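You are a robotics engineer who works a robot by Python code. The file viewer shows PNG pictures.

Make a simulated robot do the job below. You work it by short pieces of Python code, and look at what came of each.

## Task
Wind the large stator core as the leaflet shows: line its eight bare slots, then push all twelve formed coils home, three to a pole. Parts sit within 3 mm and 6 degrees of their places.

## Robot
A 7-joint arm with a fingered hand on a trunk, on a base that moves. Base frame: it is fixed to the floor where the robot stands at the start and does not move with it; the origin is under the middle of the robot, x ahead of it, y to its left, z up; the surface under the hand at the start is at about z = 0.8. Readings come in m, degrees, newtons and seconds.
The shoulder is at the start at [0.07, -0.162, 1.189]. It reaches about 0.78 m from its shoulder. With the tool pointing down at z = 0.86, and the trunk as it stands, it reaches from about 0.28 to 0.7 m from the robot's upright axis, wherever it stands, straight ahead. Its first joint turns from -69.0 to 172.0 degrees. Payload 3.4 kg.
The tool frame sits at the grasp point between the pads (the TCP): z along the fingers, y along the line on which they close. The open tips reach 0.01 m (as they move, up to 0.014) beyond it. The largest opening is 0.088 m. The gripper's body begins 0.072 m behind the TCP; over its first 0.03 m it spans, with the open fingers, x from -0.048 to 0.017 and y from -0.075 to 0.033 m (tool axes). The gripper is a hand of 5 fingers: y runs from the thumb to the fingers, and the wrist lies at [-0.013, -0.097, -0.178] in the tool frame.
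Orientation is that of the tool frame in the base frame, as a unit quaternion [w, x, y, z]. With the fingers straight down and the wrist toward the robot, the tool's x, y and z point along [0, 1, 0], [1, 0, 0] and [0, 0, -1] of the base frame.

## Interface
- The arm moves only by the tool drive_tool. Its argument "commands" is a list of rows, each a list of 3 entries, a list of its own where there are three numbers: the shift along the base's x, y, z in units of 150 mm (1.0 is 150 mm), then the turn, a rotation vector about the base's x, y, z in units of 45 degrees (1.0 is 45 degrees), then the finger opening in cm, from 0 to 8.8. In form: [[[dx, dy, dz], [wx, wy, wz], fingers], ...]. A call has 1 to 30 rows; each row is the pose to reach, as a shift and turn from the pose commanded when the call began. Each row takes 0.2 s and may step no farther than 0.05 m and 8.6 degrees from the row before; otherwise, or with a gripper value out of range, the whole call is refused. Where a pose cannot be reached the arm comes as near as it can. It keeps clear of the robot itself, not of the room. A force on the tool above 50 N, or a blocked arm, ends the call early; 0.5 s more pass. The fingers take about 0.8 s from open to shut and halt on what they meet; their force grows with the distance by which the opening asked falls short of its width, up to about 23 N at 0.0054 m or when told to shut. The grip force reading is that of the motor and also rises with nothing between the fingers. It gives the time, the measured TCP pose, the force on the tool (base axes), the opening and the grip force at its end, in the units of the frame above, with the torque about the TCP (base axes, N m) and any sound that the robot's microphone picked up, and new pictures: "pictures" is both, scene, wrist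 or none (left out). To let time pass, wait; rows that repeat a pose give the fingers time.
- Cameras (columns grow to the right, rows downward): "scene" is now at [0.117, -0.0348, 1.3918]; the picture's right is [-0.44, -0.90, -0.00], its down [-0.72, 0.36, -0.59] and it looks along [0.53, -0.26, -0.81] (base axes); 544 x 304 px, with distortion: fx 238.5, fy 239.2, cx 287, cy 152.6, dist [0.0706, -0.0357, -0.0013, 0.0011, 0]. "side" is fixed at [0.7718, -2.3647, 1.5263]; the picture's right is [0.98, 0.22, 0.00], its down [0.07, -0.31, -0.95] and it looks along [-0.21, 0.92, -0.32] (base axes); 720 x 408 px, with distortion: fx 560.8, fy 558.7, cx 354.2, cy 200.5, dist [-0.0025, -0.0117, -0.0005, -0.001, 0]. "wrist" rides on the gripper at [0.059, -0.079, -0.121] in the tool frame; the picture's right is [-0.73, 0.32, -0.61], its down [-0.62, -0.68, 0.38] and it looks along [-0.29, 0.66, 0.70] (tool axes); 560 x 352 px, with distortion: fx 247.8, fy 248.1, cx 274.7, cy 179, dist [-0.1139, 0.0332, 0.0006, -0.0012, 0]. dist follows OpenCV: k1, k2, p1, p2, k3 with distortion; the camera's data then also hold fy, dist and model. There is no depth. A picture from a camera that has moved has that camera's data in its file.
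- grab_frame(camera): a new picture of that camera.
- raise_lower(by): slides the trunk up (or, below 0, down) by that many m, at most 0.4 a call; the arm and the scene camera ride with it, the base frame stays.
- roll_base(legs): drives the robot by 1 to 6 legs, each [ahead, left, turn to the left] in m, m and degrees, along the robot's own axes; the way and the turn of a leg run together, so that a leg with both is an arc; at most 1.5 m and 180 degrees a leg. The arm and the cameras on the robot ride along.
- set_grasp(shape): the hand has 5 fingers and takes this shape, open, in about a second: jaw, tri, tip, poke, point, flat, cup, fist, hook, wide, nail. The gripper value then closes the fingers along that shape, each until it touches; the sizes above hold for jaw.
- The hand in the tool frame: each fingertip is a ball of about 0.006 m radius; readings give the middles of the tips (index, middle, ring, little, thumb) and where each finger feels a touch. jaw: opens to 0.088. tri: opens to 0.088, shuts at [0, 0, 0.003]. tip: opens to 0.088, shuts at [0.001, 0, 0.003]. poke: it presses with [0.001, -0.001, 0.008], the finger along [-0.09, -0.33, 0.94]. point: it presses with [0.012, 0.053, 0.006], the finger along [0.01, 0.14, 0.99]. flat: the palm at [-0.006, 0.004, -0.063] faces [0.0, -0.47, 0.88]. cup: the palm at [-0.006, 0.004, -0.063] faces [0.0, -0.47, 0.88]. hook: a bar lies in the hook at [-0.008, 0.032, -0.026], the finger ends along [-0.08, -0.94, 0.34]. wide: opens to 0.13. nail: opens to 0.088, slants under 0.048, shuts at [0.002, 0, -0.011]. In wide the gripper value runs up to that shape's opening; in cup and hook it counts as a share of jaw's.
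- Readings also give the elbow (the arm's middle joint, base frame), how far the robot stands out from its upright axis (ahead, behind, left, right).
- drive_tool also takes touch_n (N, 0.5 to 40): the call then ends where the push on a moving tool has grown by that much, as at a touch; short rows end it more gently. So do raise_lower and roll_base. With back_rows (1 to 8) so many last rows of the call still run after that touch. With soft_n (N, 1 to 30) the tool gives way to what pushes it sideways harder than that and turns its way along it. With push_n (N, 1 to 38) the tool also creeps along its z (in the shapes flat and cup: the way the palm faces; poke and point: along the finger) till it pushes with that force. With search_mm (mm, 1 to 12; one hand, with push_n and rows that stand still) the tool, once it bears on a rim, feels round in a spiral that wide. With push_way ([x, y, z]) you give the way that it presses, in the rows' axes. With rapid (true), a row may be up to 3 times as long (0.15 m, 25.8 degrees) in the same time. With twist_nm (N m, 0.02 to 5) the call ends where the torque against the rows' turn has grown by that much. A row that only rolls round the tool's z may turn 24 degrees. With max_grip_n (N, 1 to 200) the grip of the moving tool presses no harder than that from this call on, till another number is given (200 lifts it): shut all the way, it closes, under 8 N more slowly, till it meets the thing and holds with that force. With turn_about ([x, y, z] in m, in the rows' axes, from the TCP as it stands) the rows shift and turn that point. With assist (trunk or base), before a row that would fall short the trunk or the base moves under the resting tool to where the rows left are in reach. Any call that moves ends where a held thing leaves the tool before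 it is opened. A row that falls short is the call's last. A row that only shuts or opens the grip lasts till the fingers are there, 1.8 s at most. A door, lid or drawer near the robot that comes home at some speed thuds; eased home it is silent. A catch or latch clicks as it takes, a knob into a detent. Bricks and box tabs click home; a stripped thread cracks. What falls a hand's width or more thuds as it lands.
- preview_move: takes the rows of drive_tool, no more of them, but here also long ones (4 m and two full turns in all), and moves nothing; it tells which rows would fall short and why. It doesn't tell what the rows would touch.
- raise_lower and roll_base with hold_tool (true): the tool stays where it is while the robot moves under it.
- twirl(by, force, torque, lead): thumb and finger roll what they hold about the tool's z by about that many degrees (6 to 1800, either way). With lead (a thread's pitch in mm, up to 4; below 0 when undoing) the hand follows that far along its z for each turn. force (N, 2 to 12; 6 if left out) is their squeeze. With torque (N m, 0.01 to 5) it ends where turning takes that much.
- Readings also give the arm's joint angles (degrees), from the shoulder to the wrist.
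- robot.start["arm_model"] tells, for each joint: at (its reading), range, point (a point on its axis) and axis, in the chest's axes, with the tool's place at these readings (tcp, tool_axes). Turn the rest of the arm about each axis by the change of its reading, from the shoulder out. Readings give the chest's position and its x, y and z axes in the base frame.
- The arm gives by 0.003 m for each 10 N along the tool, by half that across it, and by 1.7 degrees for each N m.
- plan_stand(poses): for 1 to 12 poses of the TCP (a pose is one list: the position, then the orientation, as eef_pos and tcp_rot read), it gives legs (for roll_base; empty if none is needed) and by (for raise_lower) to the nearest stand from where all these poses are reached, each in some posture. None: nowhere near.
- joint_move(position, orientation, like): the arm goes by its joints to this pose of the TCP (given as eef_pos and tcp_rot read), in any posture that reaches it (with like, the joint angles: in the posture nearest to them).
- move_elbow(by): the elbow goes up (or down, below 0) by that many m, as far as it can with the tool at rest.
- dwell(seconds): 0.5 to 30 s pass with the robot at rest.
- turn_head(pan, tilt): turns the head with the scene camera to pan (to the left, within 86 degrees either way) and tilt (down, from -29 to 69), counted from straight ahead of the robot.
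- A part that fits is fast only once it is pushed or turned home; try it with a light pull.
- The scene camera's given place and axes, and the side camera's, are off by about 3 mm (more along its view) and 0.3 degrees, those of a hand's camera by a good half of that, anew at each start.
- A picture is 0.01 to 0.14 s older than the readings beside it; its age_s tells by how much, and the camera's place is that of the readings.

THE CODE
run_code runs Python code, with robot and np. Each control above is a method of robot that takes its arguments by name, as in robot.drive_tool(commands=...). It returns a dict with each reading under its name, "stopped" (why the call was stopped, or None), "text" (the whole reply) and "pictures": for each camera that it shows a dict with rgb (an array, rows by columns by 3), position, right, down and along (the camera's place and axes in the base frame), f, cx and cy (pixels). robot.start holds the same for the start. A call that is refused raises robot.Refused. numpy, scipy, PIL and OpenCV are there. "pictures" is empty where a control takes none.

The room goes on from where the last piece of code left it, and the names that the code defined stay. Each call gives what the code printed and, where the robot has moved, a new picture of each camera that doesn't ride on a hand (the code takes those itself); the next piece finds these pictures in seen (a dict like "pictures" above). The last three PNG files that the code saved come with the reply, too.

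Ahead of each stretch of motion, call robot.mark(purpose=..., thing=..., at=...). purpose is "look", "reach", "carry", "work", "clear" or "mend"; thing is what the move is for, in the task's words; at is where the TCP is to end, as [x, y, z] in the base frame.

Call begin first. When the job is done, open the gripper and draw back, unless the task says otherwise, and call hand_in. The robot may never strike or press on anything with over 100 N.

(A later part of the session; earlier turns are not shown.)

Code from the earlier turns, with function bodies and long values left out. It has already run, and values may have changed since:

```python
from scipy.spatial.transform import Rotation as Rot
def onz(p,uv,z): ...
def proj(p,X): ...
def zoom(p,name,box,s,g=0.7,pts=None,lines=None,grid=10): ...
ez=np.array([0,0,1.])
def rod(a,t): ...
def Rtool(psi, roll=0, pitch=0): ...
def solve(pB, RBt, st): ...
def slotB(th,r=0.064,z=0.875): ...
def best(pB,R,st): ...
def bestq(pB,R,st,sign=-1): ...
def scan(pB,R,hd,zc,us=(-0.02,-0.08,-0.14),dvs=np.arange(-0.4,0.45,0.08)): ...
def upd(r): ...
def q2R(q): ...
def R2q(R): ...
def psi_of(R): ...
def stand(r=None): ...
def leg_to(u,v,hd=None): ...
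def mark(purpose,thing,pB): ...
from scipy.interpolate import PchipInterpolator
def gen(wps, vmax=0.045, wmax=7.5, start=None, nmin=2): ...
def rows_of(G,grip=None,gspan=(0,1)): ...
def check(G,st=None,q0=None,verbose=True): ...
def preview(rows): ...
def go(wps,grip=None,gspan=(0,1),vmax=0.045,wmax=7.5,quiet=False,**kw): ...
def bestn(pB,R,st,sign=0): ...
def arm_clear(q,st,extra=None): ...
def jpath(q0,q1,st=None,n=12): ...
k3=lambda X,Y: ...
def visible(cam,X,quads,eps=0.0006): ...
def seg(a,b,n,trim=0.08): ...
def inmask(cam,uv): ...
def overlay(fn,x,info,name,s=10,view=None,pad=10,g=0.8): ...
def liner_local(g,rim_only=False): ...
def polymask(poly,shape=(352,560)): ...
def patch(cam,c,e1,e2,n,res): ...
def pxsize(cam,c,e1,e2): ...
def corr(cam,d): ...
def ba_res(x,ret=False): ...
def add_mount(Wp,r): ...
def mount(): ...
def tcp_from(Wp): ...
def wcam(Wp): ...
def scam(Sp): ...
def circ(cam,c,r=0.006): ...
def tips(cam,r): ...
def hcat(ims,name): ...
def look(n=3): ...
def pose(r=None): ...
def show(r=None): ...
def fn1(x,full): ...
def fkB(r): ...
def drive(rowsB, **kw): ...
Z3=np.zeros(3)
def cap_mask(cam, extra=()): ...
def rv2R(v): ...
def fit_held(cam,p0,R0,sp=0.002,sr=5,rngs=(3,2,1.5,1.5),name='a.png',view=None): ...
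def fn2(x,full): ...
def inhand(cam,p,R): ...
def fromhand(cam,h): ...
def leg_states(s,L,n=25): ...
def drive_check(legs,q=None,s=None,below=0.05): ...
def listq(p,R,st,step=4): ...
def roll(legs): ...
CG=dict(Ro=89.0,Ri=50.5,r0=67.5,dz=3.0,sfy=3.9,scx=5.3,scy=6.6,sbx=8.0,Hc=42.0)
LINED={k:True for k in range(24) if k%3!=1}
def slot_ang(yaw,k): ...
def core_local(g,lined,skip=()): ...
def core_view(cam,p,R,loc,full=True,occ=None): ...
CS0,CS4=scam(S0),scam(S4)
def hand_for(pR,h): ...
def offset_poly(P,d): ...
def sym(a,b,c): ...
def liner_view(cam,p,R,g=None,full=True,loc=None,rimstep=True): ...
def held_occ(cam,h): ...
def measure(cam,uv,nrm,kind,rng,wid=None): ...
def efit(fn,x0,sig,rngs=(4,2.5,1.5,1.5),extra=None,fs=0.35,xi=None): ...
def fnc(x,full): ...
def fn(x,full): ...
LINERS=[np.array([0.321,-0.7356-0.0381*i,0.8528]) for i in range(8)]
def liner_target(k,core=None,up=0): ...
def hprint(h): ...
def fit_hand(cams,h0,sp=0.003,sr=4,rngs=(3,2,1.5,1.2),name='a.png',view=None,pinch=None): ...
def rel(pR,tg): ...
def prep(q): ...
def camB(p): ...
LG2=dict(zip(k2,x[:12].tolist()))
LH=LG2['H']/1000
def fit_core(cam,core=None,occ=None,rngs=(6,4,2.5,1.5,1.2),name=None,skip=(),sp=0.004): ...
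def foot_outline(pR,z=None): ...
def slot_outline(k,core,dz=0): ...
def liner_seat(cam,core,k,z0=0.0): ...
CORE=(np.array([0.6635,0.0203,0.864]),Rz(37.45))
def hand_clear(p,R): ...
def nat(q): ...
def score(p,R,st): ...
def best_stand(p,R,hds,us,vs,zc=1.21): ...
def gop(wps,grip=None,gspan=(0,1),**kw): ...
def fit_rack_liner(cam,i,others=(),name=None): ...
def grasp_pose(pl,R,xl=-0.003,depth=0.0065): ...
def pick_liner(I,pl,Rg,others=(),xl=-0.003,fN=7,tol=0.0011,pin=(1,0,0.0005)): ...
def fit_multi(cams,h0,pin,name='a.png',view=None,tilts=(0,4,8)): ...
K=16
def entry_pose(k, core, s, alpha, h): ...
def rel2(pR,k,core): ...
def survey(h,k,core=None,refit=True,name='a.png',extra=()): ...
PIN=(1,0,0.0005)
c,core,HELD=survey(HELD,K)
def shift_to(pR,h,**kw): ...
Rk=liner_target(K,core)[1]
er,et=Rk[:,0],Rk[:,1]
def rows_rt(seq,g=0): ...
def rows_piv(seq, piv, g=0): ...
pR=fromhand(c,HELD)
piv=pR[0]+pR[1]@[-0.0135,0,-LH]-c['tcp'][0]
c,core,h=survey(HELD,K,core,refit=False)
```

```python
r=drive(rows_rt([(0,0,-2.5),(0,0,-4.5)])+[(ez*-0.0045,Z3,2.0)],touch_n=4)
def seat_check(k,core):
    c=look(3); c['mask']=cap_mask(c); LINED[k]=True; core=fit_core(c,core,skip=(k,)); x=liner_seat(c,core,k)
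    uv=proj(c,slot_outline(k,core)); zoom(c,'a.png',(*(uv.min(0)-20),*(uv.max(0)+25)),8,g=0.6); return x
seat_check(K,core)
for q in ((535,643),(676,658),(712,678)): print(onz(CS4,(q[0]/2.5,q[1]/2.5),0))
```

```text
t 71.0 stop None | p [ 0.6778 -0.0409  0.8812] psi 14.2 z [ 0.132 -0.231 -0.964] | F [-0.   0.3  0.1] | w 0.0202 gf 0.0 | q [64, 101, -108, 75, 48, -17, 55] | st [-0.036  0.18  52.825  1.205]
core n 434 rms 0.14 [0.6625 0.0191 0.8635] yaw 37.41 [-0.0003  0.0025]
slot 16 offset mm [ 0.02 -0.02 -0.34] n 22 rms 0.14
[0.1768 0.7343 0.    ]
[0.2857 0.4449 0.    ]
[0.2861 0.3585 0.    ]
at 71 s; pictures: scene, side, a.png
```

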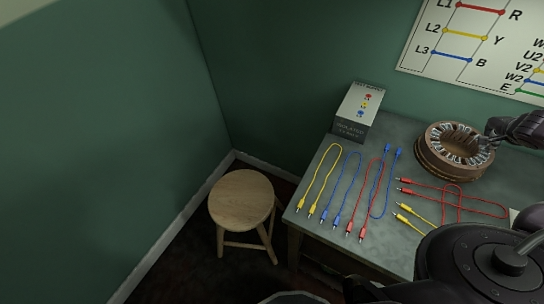

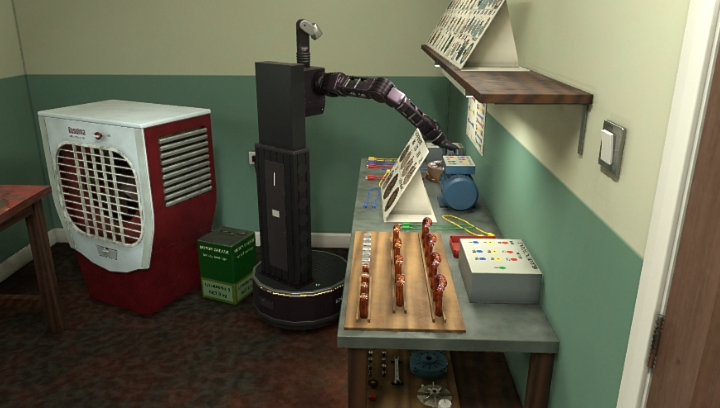

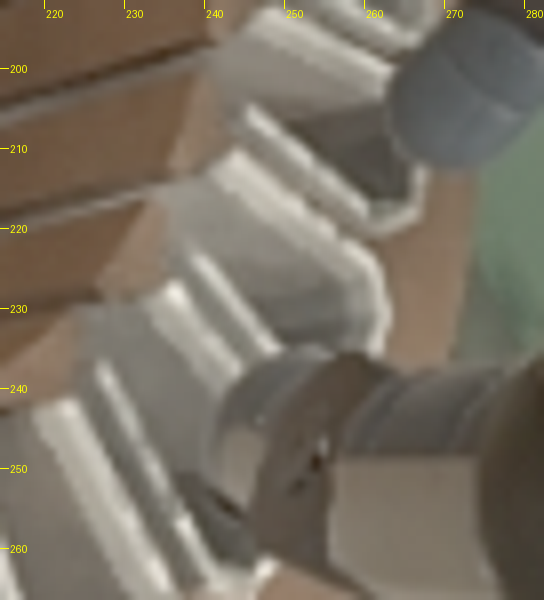

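```python
def gen(wps,vmax=0.045,wmax=7.5,start=None,nmin=2,tail=(0.62,0.3,0.11,0.03)):
    p0,R0=start or pose()
    P=np.array([p0]+[w[0] for w in wps],float); Rs=[R0]+[w[1] for w in wps]; rv=[np.zeros(3)]
    for i in range(1,len(Rs)):
        v=Rot.from_matrix(Rs[i]@R0.T).as_rotvec(); n=np.linalg.norm(v)
        if n>1e-6:
            alt=v*(1-2*np.pi/n)
            if np.linalg.norm(alt-rv[-1])<np.linalg.norm(v-rv[-1]): v=alt
        rv.append(v)
    rv=np.array(rv)
    sg=np.maximum(np.maximum(np.linalg.norm(np.diff(P,axis=0),axis=1)/vmax,np.degrees(np.linalg.norm(np.diff(rv,axis=0),axis=1))/wmax),1e-3)
    s=np.r_[0,np.cumsum(sg)]; f=PchipInterpolator(s,np.c_[P,rv])
    Y=f(np.linspace(0,s[-1],600)); dY=np.diff(Y,axis=0)
    c=np.r_[0,np.cumsum(np.maximum(np.maximum(np.linalg.norm(dY[:,:3],axis=1)/vmax,np.degrees(np.linalg.norm(dY[:,3:],axis=1))/wmax),1e-9))]
    if vmax<0.02: tail=(0.5,0.15)
    for m in range(0,60):
        w=np.r_[[0.5] if m==0 else [0.45,0.85],np.ones(max(m-1,0)),tail]
        if c[-1]/w.sum()<=1.05: break
    t=np.cumsum(w)/w.sum()*c[-1]
    Z=np.array([np.interp(t,c,Y[:,k]) for k in range(6)]).T
    return Z[:,:3],Z[:,3:],p0,R0
def hover_liner(I,Rg,others,via=None):
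    gp=grasp_pose(LINERS[I],Rg)[0]
    gop((via or [])+[(gp+[0,0,0.05],Rg),(gp+[0,0,0.02],Rg)],2.4,vmax=0.035)
    c=look(3); c['mask']=cap_mask(c); pl=fit_rack_liner(c,I,others,'a.png'); print('to go mm',((grasp_pose(pl,Rg)[0]-pose()[0])*1000).round(1)); return pl
s=stand(); p0,R0=pose(); I=2; Rg=Rtool(90,10)
carry=(np.array([s[0]+0.465,s[1]+0.17,0.985]),Rtool(80,5))
mark('clear','slot liner 2',carry[0])
gop([(p0+[-0.003,0.004,0.035],R0),((0.56,0.14,0.97),Rtool(40,-8)),carry],2.4,(0.1,0.6))
L=leg_to(-0.15,LINERS[I][1]-0.17,52); drive_check([L],below=0.012)
mark('reach','slot liner 3',grasp_pose(LINERS[I],Rg)[0])
roll([L]); pl=hover_liner(I,Rg,[I+1])
```

```text
rows 15 min margin 19 arm clear cm 5 hand clear 0.061 [ 43.  85. -51. 122.  82. -49.  11.]
preview: every row is in reach
t 75.1 stop None | p [0.429  0.3497 0.985 ] psi 80.1 z [-0.09   0.016 -0.996] | F [0.8 0.4 1. ] | w 0.023 gf 0.0 | q [61, 86, -71, 122, 82, -46, 12] | st [-0.036  0.181 52.83   1.211]
drive: arm 0.080 hand 0.026 part 0.072 base umax -0.036 tin 0.126 end tcp [ 0.315 -0.82   0.985] psi 79
t 81.2 stop None | p [ 0.3061 -0.8364  0.9838] psi 80.2 z [-0.09   0.015 -0.996] | F [ 0.4 -0.2 -0.4] | w 0.023 gf 0.1 | q [61, 86, -71, 122, 81, -46, 12] | st [-0.158 -1.006 52.974  1.212]
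rows 7 min margin 26 arm clear cm 19 hand clear 0.083 [ 44.  72. -67.  99.  96. -38. -20.]
preview: every row is in reach
t 82.9 stop None | p [ 0.3174 -0.8127  0.8701] psi 89.9 z [-0.176 -0.001 -0.984] | F [ 0.2 -0.  -0.5] | w 0.023 gf 0.0 | q [50, 73, -74, 100, 97, -36, -19] | st [-0.158 -1.006 52.974  1.212]
liner 2 n 162 rms 0.18 d mm [ 0.33 -0.7   1.73] yaw -0.8
to go mm [  1.5   0.2 -18.6]
at 83 s; pictures: scene, side, a.png
```

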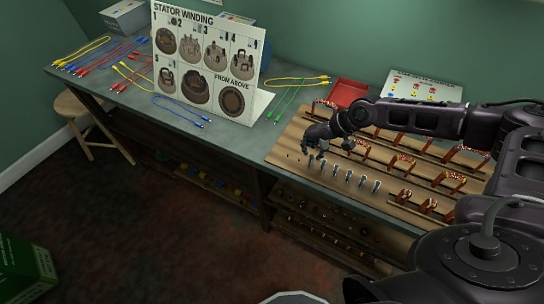

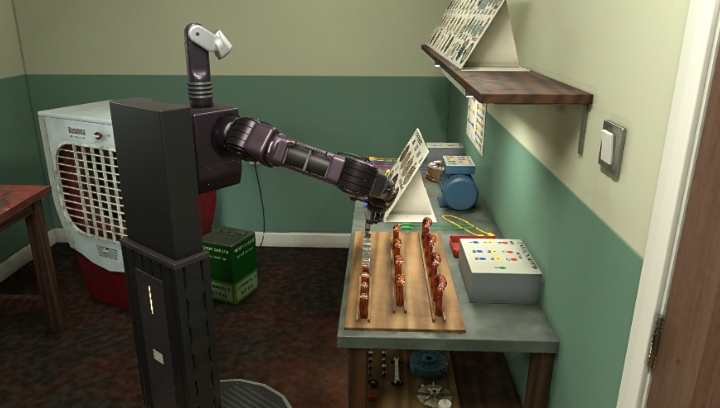

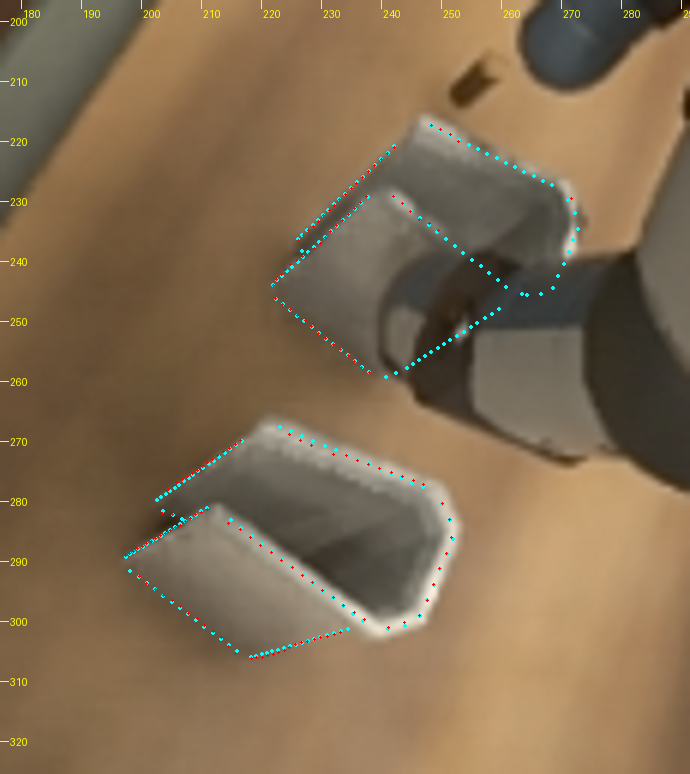

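```python
c2,h0=pick_liner(I,pl,Rg,[I+1])
HELD=fit_multi([c2],h0,PIN,'a.png')
K=10
mark('carry','slot liner 3',slotB(-165,z=0.89))
p0,R0=pose(); s=stand()
carry=(np.array([s[0]+0.46,s[1]+0.14,0.99]),Rtool(50,0))
gop([(p0+[0,0,0.012],R0),(p0+[0,0,0.04],R0),carry],vmax=0.03)
ca=look(3); ca['mask']=cap_mask(ca); HELD=fit_multi([ca],HELD,PIN,'b.png',tilts=(0,))
for v in (0.25,0.3,0.35):
    L=leg_to(-0.035,v); s,tp=drive_check([L])
    hp=hand_for(entry_pose(K,CORE,0.005,6,0.012),HELD); print(hp[0],psi_of(hp[1]),hp[1][:,2])
    G=gen([((0.54,0.22,0.97),Rtool(-15,0)),(hp[0]+[-0.005,0.01,0.025],hp[1]),hp,(hp[0]-[0,0,0.035],hp[1])],start=tp); check(G,s)
```

```text
t 84.0 stop None | p [ 0.3188 -0.8107  0.8528] psi 89.9 z [-0.175  0.    -0.984] | F [ 0.1 -0.4  0.9] | w 0.023 gf 0.1 | q [48, 71, -75, 98, 97, -34, -22] | st [-0.158 -1.006 52.974  1.212]
liner 2 n 152 rms 0.19 d mm [0.93 0.47 1.86] yaw -0.9
left over mm [ 0.7 -0.7 -1.2]
t 85.2 stop None | p [ 0.3189 -0.8106  0.8531] psi 89.9 z [-0.175  0.    -0.985] | F [0.2 0.4 0.1] | w 0.0093 gf 6.8 | q [48, 71, -75, 98, 97, -34, -21] | st [-0.158 -1.006 52.974  1.212]
    {'mean force': [-0.05, -0.05, 0.05], 'touch': [[-0.0004, 0.0051, 0.0018], None, None, None, [0.0006, -0.0085, 0.0013]]}
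n 56 rms 0.25 top in tool [-3.67 -1.91 -3.99] bottom [-8.6  -2.92 38.73] axis [ 0.115  0.024 -0.993] out [-0.993 -0.025 -0.115]
rows 11 min margin 6 arm clear cm 18 hand clear 0.080 [ 126.   89. -138.  138.   49.  -61.   64.]
preview: every row is in reach
t 87.9 stop None | p [ 0.3035 -0.8683  0.9866] psi 50.0 z [ 0.005  0.    -1.   ] | F [ 0.1  0.4 -0.8] | w 0.0084 gf 7.0 | q [56, 89, -67, 138, 48, -63, 63] | st [-0.159 -1.008 52.974  1.21 ]
    {'touch': [[0.0003, 0.0046, 0.0019], None, None, None, [0.0003, -0.0074, 0.0]]}
n 68 rms 0.24 top in tool [-3.69 -1.18 -5.25] bottom [-10.39  -3.9   37.15] axis [ 0.156  0.063 -0.986] out [-0.987  0.051 -0.153]
drive: arm 0.129 hand 0.022 part 0.063 base umax -0.035 tin 0.120 end tcp [0.425 0.39  0.988] psi 50
[0.6028 0.0024 0.9152] -77.58267310830055 [ 0.0652 -0.0555 -0.9963]
margin/step/clear [(6, 57, 14), (6, 10, 12), (7, 8, 12), (8, 6, 12), (10, 5, 12), (11, 5, 12), (13, 5, 12), (16, 4, 12), (18, 4, 12), (19, 4, 11), (16, 2, 11), (16, 4, 11), (16, 4, 10), (16, 3, 10), (16, 3, 9), (16, 4, 9), (17, 6, 9), (21, 8, 9), (21, 4, 11), (20, 2, 11), (20, 1, 12), (20, 0, 12)] q [ -7. 101. -48.  83.  69. -60. 140.]
drive: arm 0.131 hand 0.022 part 0.067 base umax -0.035 tin 0.116 end tcp [0.425 0.44  0.988] psi 50
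[0.6028 0.0024 0.9152] -77.58267310830055 [ 0.0652 -0.0555 -0.9963]
margin/step/clear [(5, 2, 14), (5, 4, 14), (6, 5, 15), (7, 5, 15), (9, 4, 16), (10, 4, 15), (13, 4, 15), (15, 4, 15), (18, 4, 14), (17, 4, 14), (14, 2, 13), (14, 5, 13), (13, 4, 12), (13, 4, 12), (12, 4, 11), (12, 5, 11), (13, 7, 10), (18, 10, 11), (20, 4, 13), (21, 2, 13), (22, 0, 14), (22, 0, 14)] q [ 34. 100. -86.  78.  66. -59. 132.]
drive: arm 0.133 hand 0.026 part 0.068 base umax -0.035 tin 0.112 end tcp [0.425 0.49  0.988] psi 50
[0.6028 0.0024 0.9152] -77.58267310830055 [ 0.0652 -0.0555 -0.9963]
margin/step/clear [(5, 16, 14), (5, 5, 15), (5, 5, 16), (6, 4, 17), (8, 3, 17), (11, 3, 16), (13, 3, 16), (16, 4, 15), (20, 4, 15), (20, 3, 15), (18, 3, 14), (15, 3, 14), (14, 5, 14), (13, 4, 13), (12, 4, 13), (12, 5, 12), (13, 8, 12), (19, 11, 13), (24, 5, 14), (27, 3, 14), (27, 1, 14), (27, 0, 14)] q [  52.  101. -105.   71.   67.  -53.  124.]
at 88 s; pictures: scene, side, a.png, b.png
```

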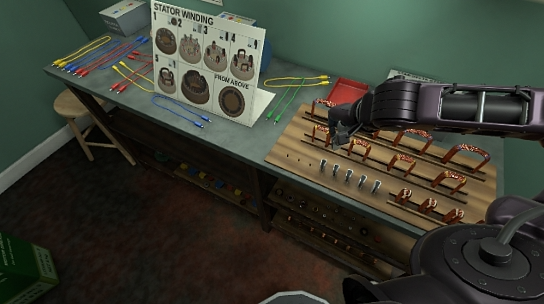

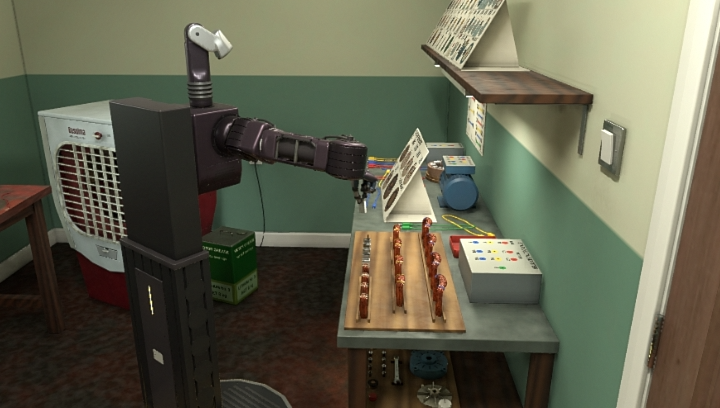

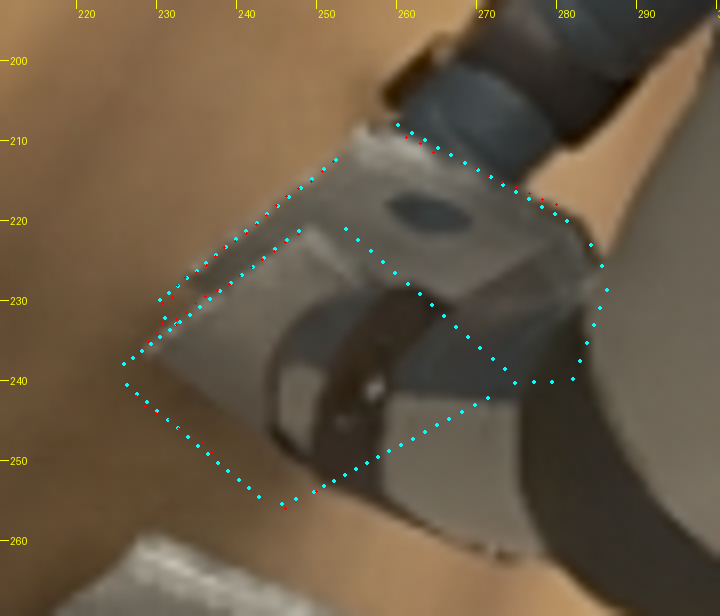

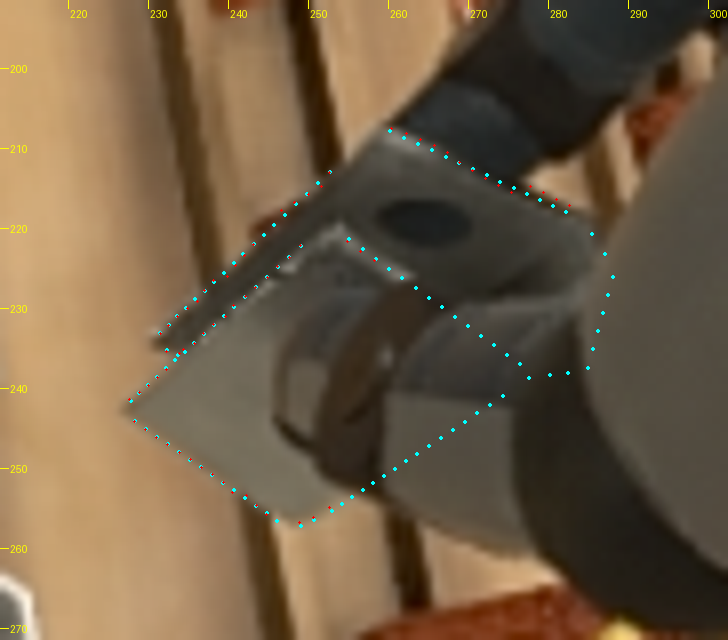

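```python
HAND=np.array([[x,y,0.01] for x in (-0.01,0.01) for y in (-0.025,0.025)]+[[x,y,z] for x in (-0.048,0.02) for y,z in ((0.035,-0.04),(0.035,-0.1),(-0.06,-0.06),(-0.075,-0.1))]+[[0.08,-0.1,-0.14],[0.08,-0.06,-0.11]])
L=leg_to(-0.035,0.31); drive_check([L]); roll([L])
cb=look(3); cb['mask']=cap_mask(cb); HELD=fit_multi([cb],HELD,PIN,'b.png',tilts=(0,))
hp=hand_for(entry_pose(K,CORE,0.005,6,0.012),HELD)
gop([((0.54,0.22,0.97),Rtool(-15,0)),(hp[0]+[-0.004,0.008,0.025],hp[1]),hp])
c,core,HELD=survey(HELD,K)
```

```text
drive: arm 0.133 hand 0.062 part 0.067 base umax -0.035 tin 0.115 end tcp [0.425 0.45  0.988] psi 50
t 94.9 stop None | p [0.4145 0.4613 0.9879] psi 51.7 z [ 0.004  0.    -1.   ] | F [0.5 0.2 0.8] | w 0.0066 gf 6.8 | q [56, 89, -67, 138, 48, -63, 63] | st [-0.044  0.309 54.557  1.209]
    {'touch': [[0.0007, 0.0052, 0.0015], None, None, None, [0.0001, -0.0073, 0.0003]]}
n 62 rms 0.21 top in tool [-4.34 -0.83 -5.05] bottom [-9.54 -3.12 37.59] axis [ 0.121  0.053 -0.991] out [-0.99   0.083 -0.116]
rows 22 min margin 6 arm clear cm 11 hand clear 0.093 [ 40. 103. -87.  75.  71. -63. 123.]
preview: every row is in reach
t 99.6 stop None | p [0.6034 0.0026 0.9145] psi -79.4 z [ 0.025 -0.057 -0.998] | F [ 0.2  0.4 -0.7] | w 0.0062 gf 7.4 | q [42, 104, -89, 76, 70, -64, 123] | st [-0.043  0.309 54.557  1.21 ]
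    {'touch': [[0.0, 0.0046, 0.002], None, None, None, [0.0002, -0.0064, 0.0015]]}
core n 453 rms 0.13 [0.6649 0.0211 0.8638] yaw 37.40 [0.0027 0.0039]
n 62 rms 0.26 top in tool [-4.62 -0.4  -4.44] bottom [-10.39  -2.73  38.12] axis [ 0.134  0.054 -0.989] out [-0.99   0.046 -0.132]
front foot (out,aside,up) mm [ 7.39  1.39 10.54] rot [-0.23 -6.69 -1.97]
at 100 s; pictures: scene, side, b.png, a.png
```

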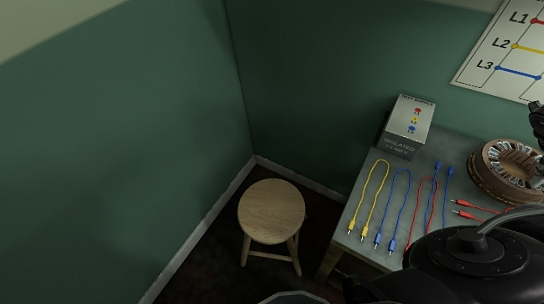

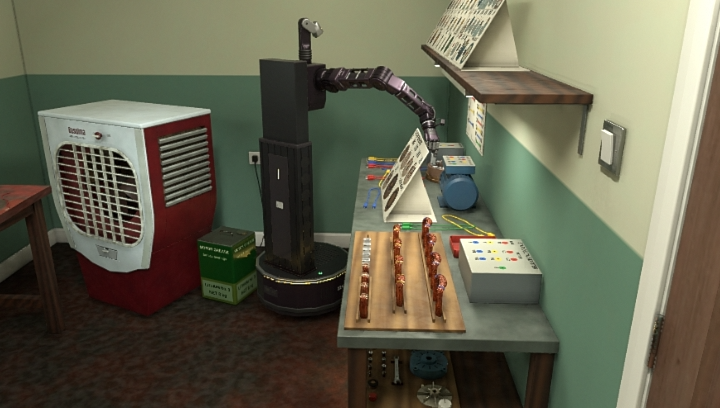

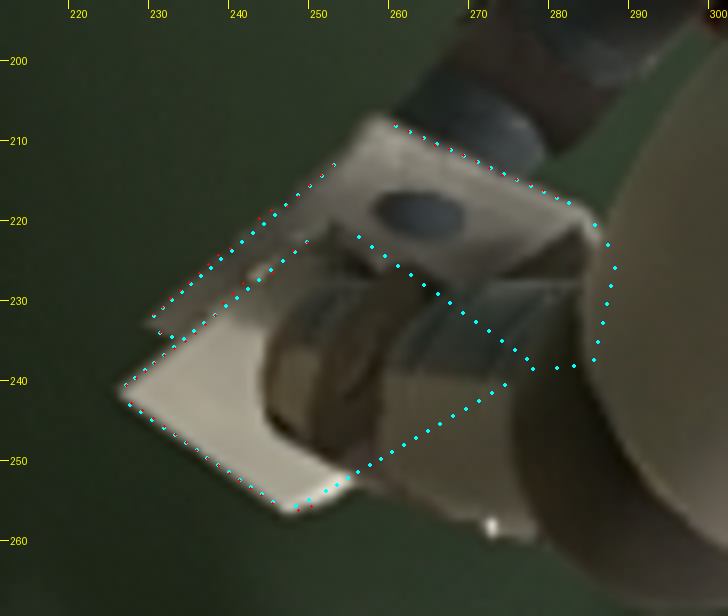

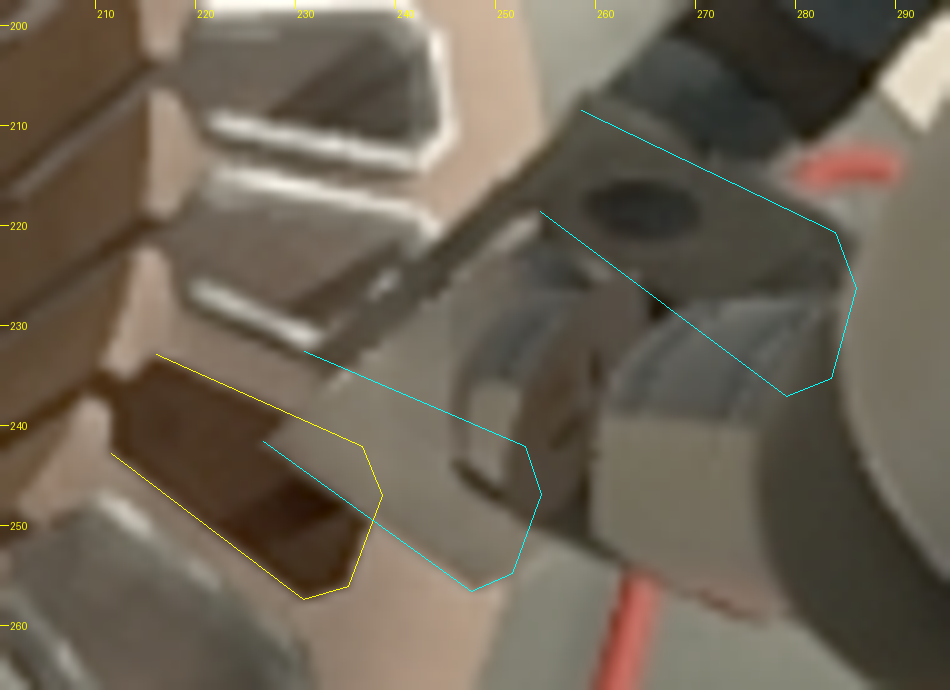

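```python
mark('work','slot liner 3 into its slot',slotB(-165,z=0.885))
shift_to(entry_pose(K,core,0.006,6,0.002),HELD)
c,core,h=survey(HELD,K,core,refit=False)
```

```text
t 100.6 stop None | p [0.6032 0.0035 0.906 ] psi -77.8 z [ 0.04  -0.055 -0.998] | F [-0.6 -0.5  0.5] | w 0.0062 gf 7.3 | q [41, 104, -90, 77, 69, -61, 125] | st [-0.043  0.309 54.557  1.21 ]
    {'touch': [[0.0, 0.0055, 0.0028], None, None, None, [-0.0006, -0.0062, 0.0014]]}
core n 456 rms 0.13 [0.6647 0.0207 0.8639] yaw 37.43 [0.0011 0.0024]
front foot (out,aside,up) mm [6.53 0.1  2.1 ] rot [ 0.02 -6.06 -0.4 ]
at 101 s; pictures: scene, side, a.png
```

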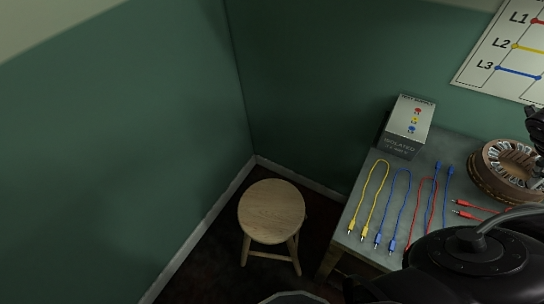

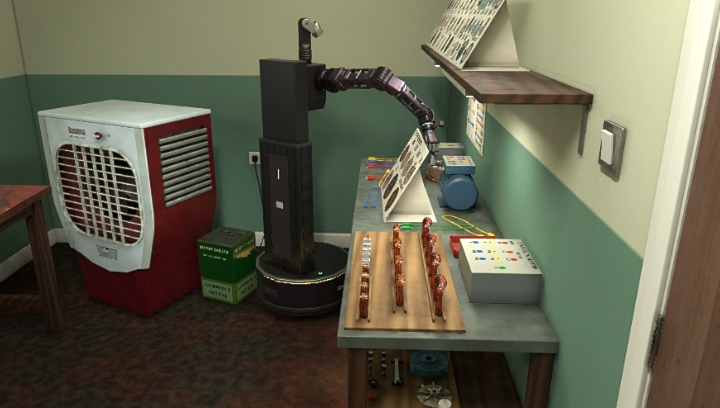

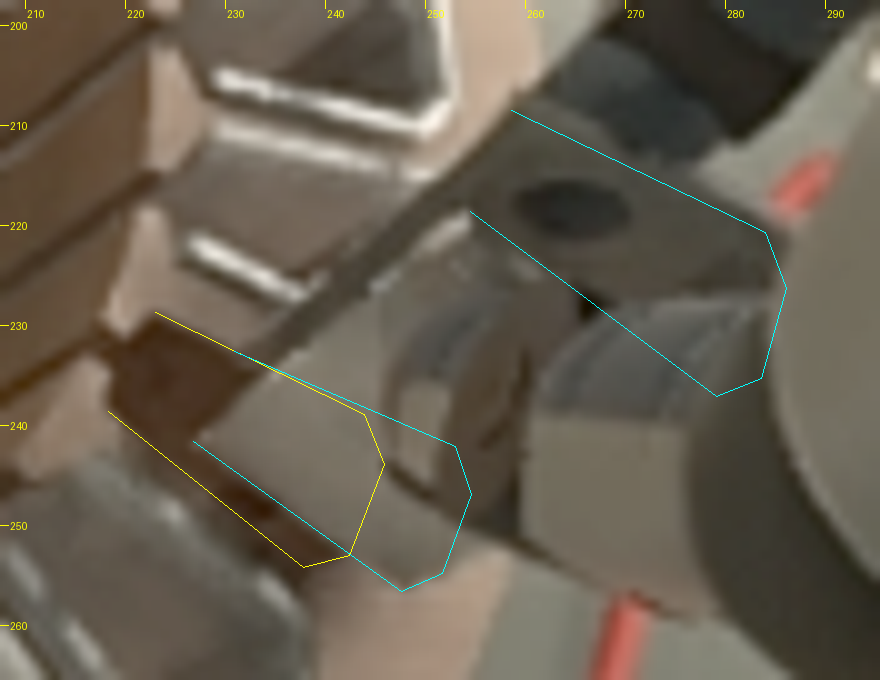

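```python
def feed(c,core,h,k,tn=4,depth=19,bias=0.0):
    global er,et
    Rk=liner_target(k,core)[1]; er,et=Rk[:,0],Rk[:,1]
    pR=fromhand(c,h); e,a=rel2(pR,k,core); piv=pR[0]+pR[1]@[-0.0135,0,-LH]-c['tcp'][0]
    s0=e[0]; W=[(s0-0.4,min(e[2]-0.3,0.6),a[1]),(s0-1.2,-0.9,a[1]),(s0*0.5,-1.5,a[1]),(1.4,-1.8,a[1]*0.9),(0.2,-2.1,a[1]*0.65),(-0.4,-3.2,a[1]*0.38),(-0.5,-6,-1.2),(-0.4,-10,-0.6),(-0.3,-14.5,-0.5),(-0.3,-depth,-0.5)]
    seq=[(o-e[0],(bias-e[1])*(1.0 if abs(e[1])<0.5 else 1.1),z-e[2],t-a[1]) for o,z,t in W]
    return drive(rows_piv(seq,piv),touch_n=tn)
r=feed(c,core,HELD,K)
c,core,h=survey(HELD,K,core,refit=False)
```

```text
front foot (out,aside,up) mm [6.53 0.1  2.1 ] rot [ 0.02 -6.06 -0.4 ]
t 102.7 stop stopped in row 8: the force on the tool changed by as much as was asked; the commanded pose now lies on the row's line, as far along as the tool got | p [0.6094 0.0034 0.8996] psi -78.0 z [ 0.115 -0.035 -0.993] | F [-0.2  0.3  0.5] | w 0.0062 gf 7.5 | q [41, 104, -92, 78, 66, -57, 131] | st [-0.043  0.309 54.557  1.21 ]
    {'touch': [[0.0001, 0.0055, 0.0021], None, None, None, [-0.0003, -0.0065, 0.0013]], 'stopped in row 8': "the force on the tool changed by as much as was asked; the commanded pose now lies on the row's line, as far along as the tool got"}
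core n 439 rms 0.14 [0.6653 0.0197 0.8631] yaw 37.49 [0.0016 0.002 ]
front foot (out,aside,up) mm [-2.24  0.63 -3.1 ] rot [ 0.08 -1.58 -0.4 ]
at 103 s; pictures: scene, side, a.png
```

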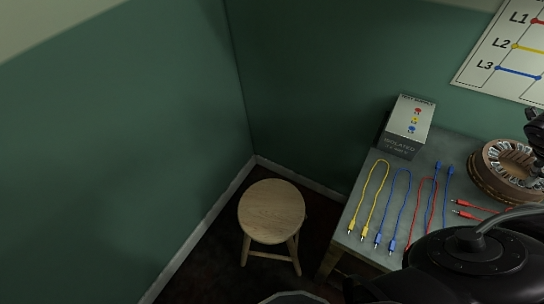

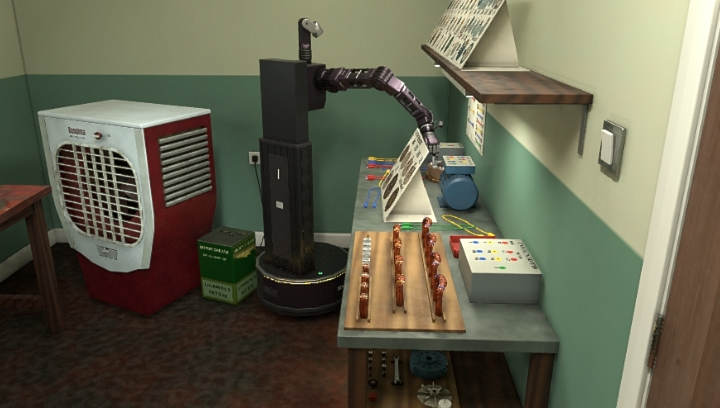

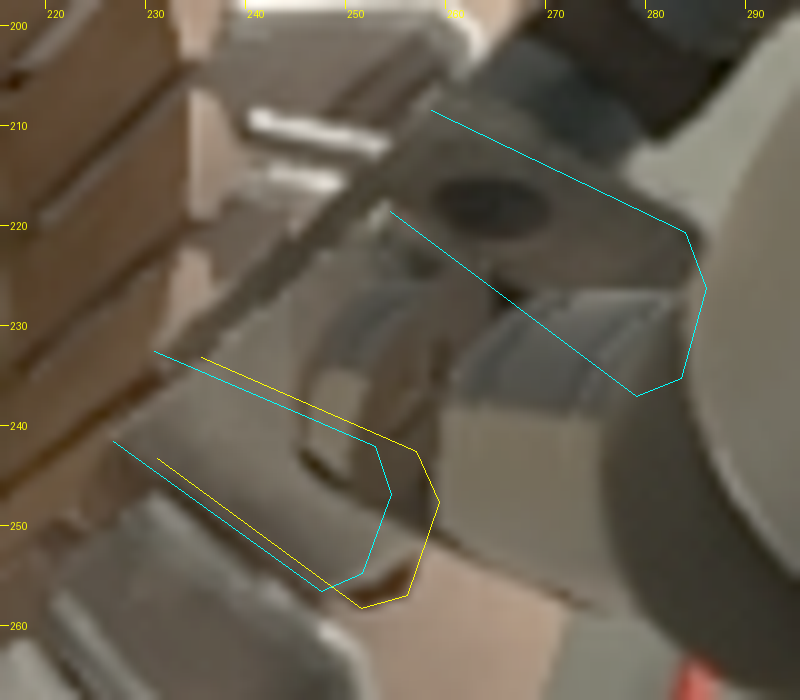

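```python
def foot_on_top(c,core,k,h,z=0.0):
    # near front corner and near back corner of the foot, carried along their sight lines to the core's top
    F=foot_outline(fromhand(c,h)); p,R=liner_target(k,core); o=c['position']; n=core[1][:,2]
    Q=[o+(f-o)*((core[0]+n*z-o)@n)/((f-o)@n) for f in F]
    L=(np.array(Q)-p)@R*1000; g=LG2; P=sym((g['wfx'],g['wfy']),(g['wcx'],g['wcy']),(g['wbx'],g['wby']))
    print('if on top: corner offsets',(L[:,:2]-P).round(1).tolist())
h=fit_multi([c],HELD,PIN,'b.png',tilts=(0,)); rel2(fromhand(c,h),K,core)
foot_on_top(c,core,K,HELD); foot_on_top(c,core,K,h)
hcat([zoom(c,None,(218,222,266,266),16,g=0.5,grid=5),zoom(c,None,(218,222,266,266),16,g=0.5,grid=5,lines=[(proj(c,slot_outline(K,core)),(255,255,0))])],'a.png'); print(c['r']['fingertips'])
```

```text
n 58 rms 0.21 top in tool [-4.48 -0.54 -5.56] bottom [-9.57 -5.39 36.88] axis [ 0.118  0.113 -0.987] out [-0.992 -0.04  -0.123]
front foot (out,aside,up) mm [-3.   -0.9  -1.76] rot [-3.21 -0.68 -5.37]
if on top: corner offsets [[-3.0, -1.1], [-3.2, -1.0], [-3.2, -0.9], [-3.2, -0.8], [-3.3, -0.8], [-3.1, -1.0]]
if on top: corner offsets [[-3.1, -2.0], [-3.2, -3.7], [-3.4, -3.8], [-3.9, -3.5], [-4.1, -3.1], [-3.8, -1.6]]
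[[0.0007, 0.0077, 0.0033], [-0.0063, -0.0023, -0.0485], [-0.0207, -0.0031, -0.0552], [-0.0304, -0.0044, -0.0591], [0.0013, -0.0101, 0.0017]]
at 103 s; pictures: b.png, a.png
```

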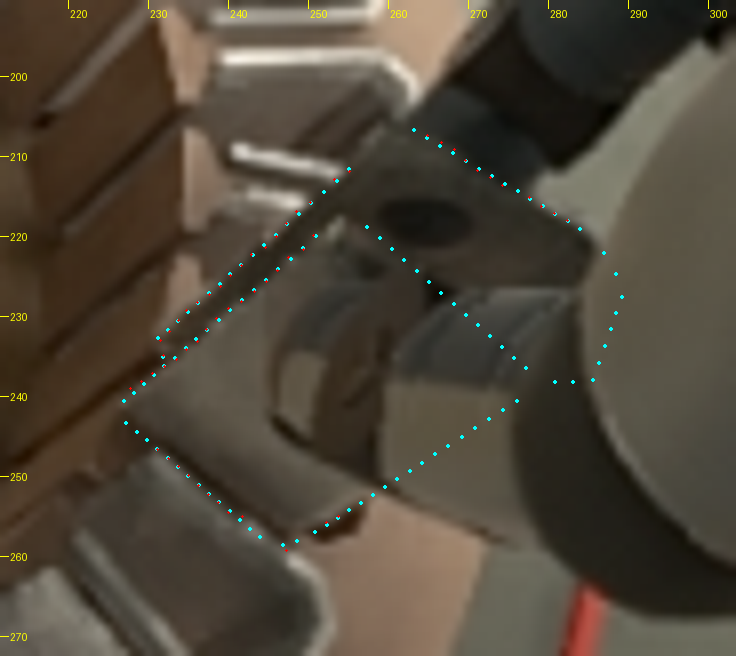

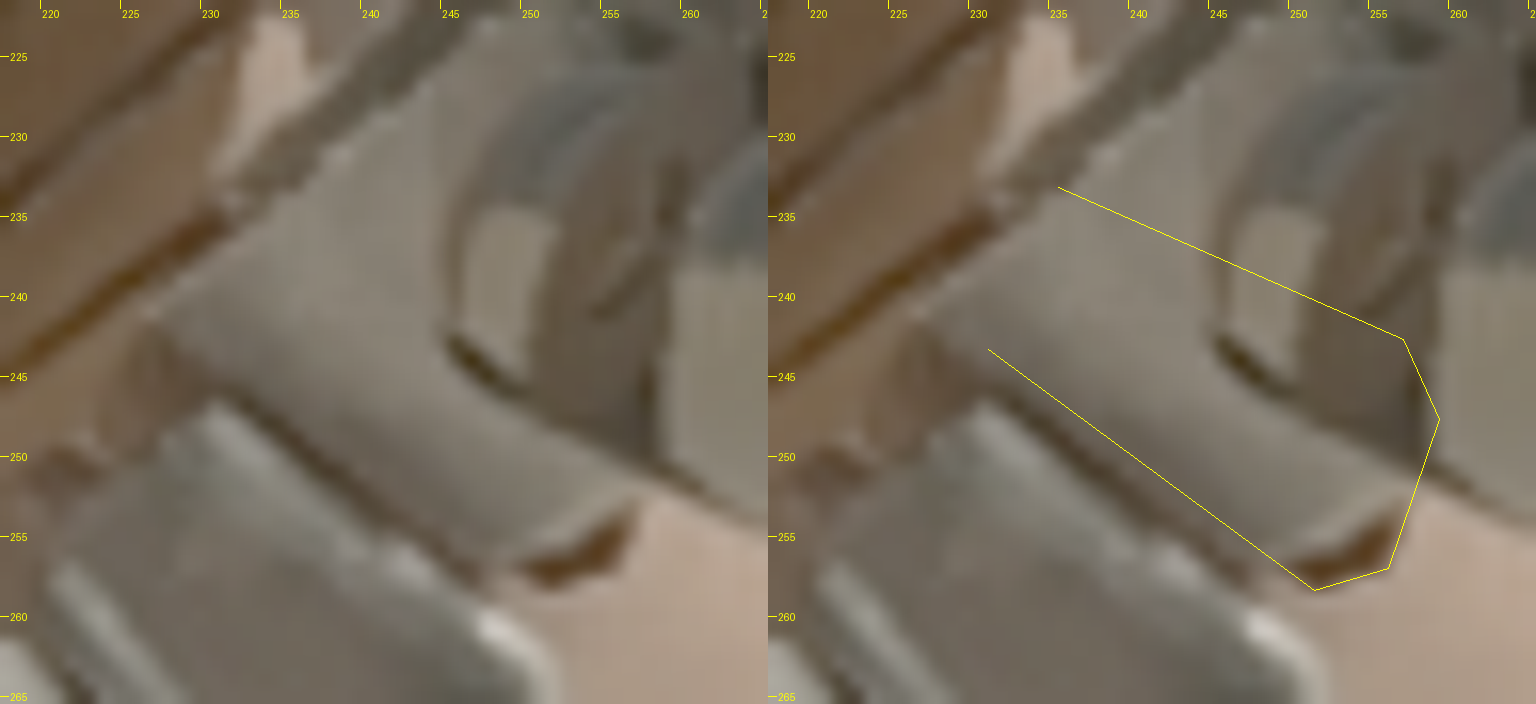

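```python
def along_ray(c,h,dz):
    # move the foot along its sight line so that it rises by dz, pivoting at the pinch
    p,R=fromhand(c,h); f=p+R@[0,0,-LH]; d=c['position']-f; d=d/d[2]*dz; f2=f+d
    top=p+d*0.6; a=(p-f)/LH; b=(top-f2)/np.linalg.norm(top-f2); ax=np.cross(a,b); R2=Rot.from_rotvec(ax).as_matrix()@R
    return inhand(c,f2+R2@[0,0,LH],R2)
HELD=along_ray(c,HELD,0.0028); rel2(fromhand(c,HELD),K,core)
mark('mend','slot liner 3 into its slot',slotB(-165,z=0.885))
p0,R0=pose(); hp=hand_for(entry_pose(K,core,0.0065,10,0.0015),HELD)
go([(p0+[0,0,0.004],R0),(hp[0]+[0,0,0.002],hp[1]),hp],vmax=0.006,wmax=4)
c,core,h=survey(HELD,K,core,refit=False)
```

```text
front foot (out,aside,up) mm [-3.2  -0.87 -0.19] rot [-0.74 -1.11 -0.41]
t 104.1 stop None | p [0.6039 0.0024 0.9027] psi -76.9 z [-0.026 -0.086 -0.996] | F [-0.  -0.1  0.4] | w 0.0061 gf 6.9 | q [40, 101, -88, 73, 70, -64, 120] | st [-0.043  0.309 54.557  1.21 ]
    {'touch': [[0.0004, 0.0051, 0.0016], None, None, None, [0.0002, -0.006, 0.0019]]}
core n 444 rms 0.13 [0.6645 0.0195 0.864 ] yaw 37.37 [0.0019 0.0024]
front foot (out,aside,up) mm [ 7.18 -0.76  1.18] rot [ 0.02 -9.67  0.18]
at 104 s; pictures: scene, side, a.png
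```

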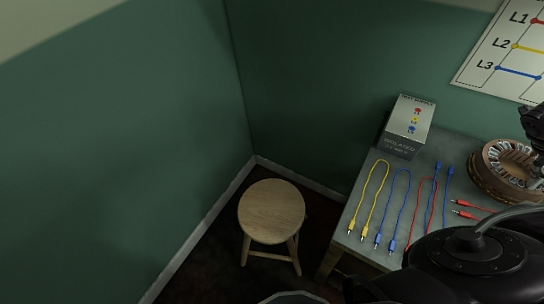

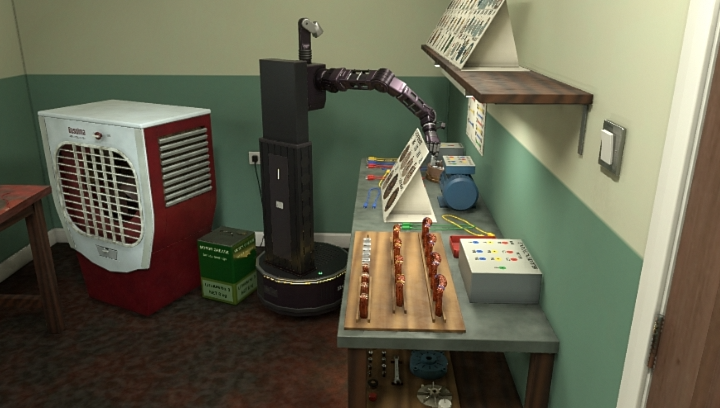

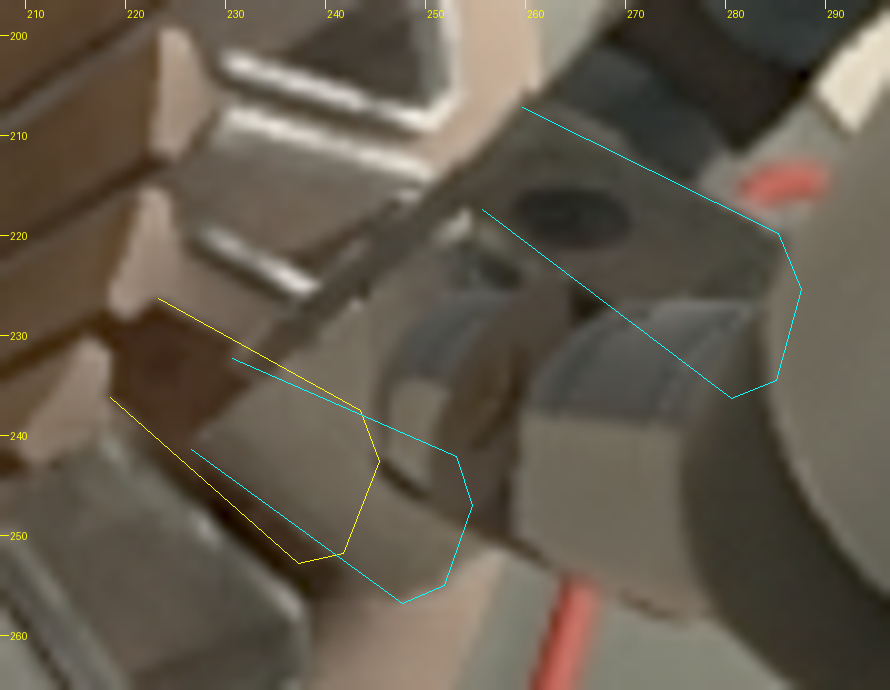

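```python
def stroke(c,core,h,k,W,tn=4,gain=1.0):
    # W: aims for the front foot (out,aside,up mm, lean deg)
    global er,et
    Rk=liner_target(k,core)[1]; er,et=Rk[:,0],Rk[:,1]
    pR=fromhand(c,h); p,R=liner_target(k,core); e=R.T@(pR[0]+pR[1]@[-0.0135,0,-LH]-p)*1000+[13.5,0,CG['dz']]; a=Rot.from_matrix(R.T@pR[1]).as_rotvec(degrees=True)
    piv=pR[0]+pR[1]@[-0.0135,0,-LH]-c['tcp'][0]
    return drive(rows_piv([(o-e[0],(b-e[1])*gain,z-e[2],t-a[1]) for o,b,z,t in W],piv),touch_n=tn)
r=stroke(c,core,HELD,K,[(6.8,0,0.3,-9.7),(6,0.1,-1.5,-9.7),(4.8,0.1,-2.5,-9.7),(3.5,0.1,-2.9,-9.7)],tn=3)
c,core,h=survey(HELD,K,core,refit=False)
```

```text
t 105.1 stop None | p [0.6075 0.0039 0.8988] psi -76.9 z [-0.027 -0.085 -0.996] | F [1.  0.4 0.7] | w 0.0062 gf 7.0 | q [40, 100, -88, 72, 71, -64, 119] | st [-0.043  0.309 54.557  1.21 ]
    {'touch': [[-0.0005, 0.0049, 0.0018], None, None, None, [0.0004, -0.0059, 0.0016]]}
core n 431 rms 0.12 [0.6652 0.0211 0.8642] yaw 37.44 [0.0028 0.0022]
front foot (out,aside,up) mm [ 4.41 -0.15 -3.04] rot [-0.04 -9.66  0.03]
at 105 s; pictures: scene, side, a.png
```

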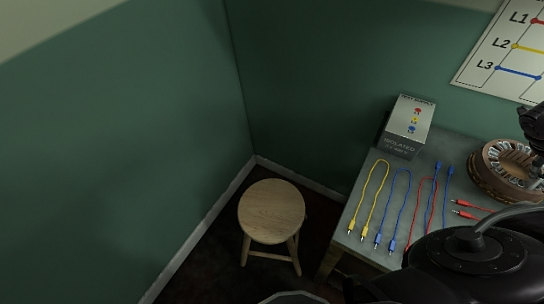

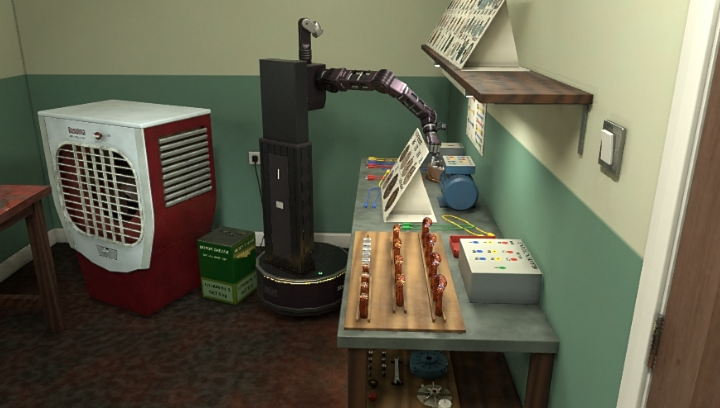

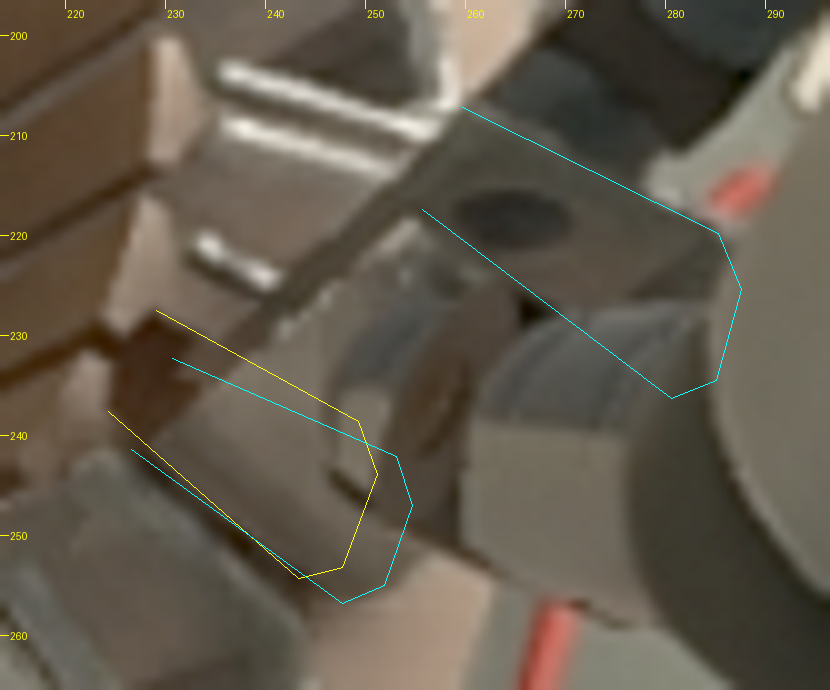

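```python
FEED=[(2.6,0,-3.3,-9.5),(1.0,0,-3.5,-8.2),(0.2,0,-3.8,-6),(-0.1,0,-4.4,-3.8),(-0.1,0,-6.2,-2),(0,0,-9.5,-1),(0,0,-14,-0.5),(0,0,-19,-0.5)]
r=stroke(c,core,HELD,K,FEED)
c,core,h=survey(HELD,K,core,refit=False,name='b.png')
if r['stopped'] is None:
    r=drive([(Z3,Z3,2.0)]); seat_check(K,core)
```

```text
t 106.8 stop stopped in row 6: the force on the tool changed by as much as was asked; the commanded pose now lies on the row's line, as far along as the tool got | p [0.6091 0.0022 0.8983] psi -77.4 z [ 0.091 -0.051 -0.995] | F [ 0.4 -0.4  1.5] | w 0.0064 gf 6.5 | q [40, 103, -91, 77, 67, -57, 130] | st [-0.043  0.309 54.557  1.21 ]
    {'touch': [[-0.0004, 0.0055, 0.0014], None, None, None, [0.0001, -0.0063, 0.0021]], 'stopped in row 6': "the force on the tool changed by as much as was asked; the commanded pose now lies on the row's line, as far along as the tool got"}
core n 440 rms 0.14 [0.665  0.0197 0.8646] yaw 37.41 [0.0034 0.0026]
front foot (out,aside,up) mm [-1.81  0.71 -3.28] rot [-0.18 -2.58  0.09]
at 107 s; pictures: scene, side, b.png
```

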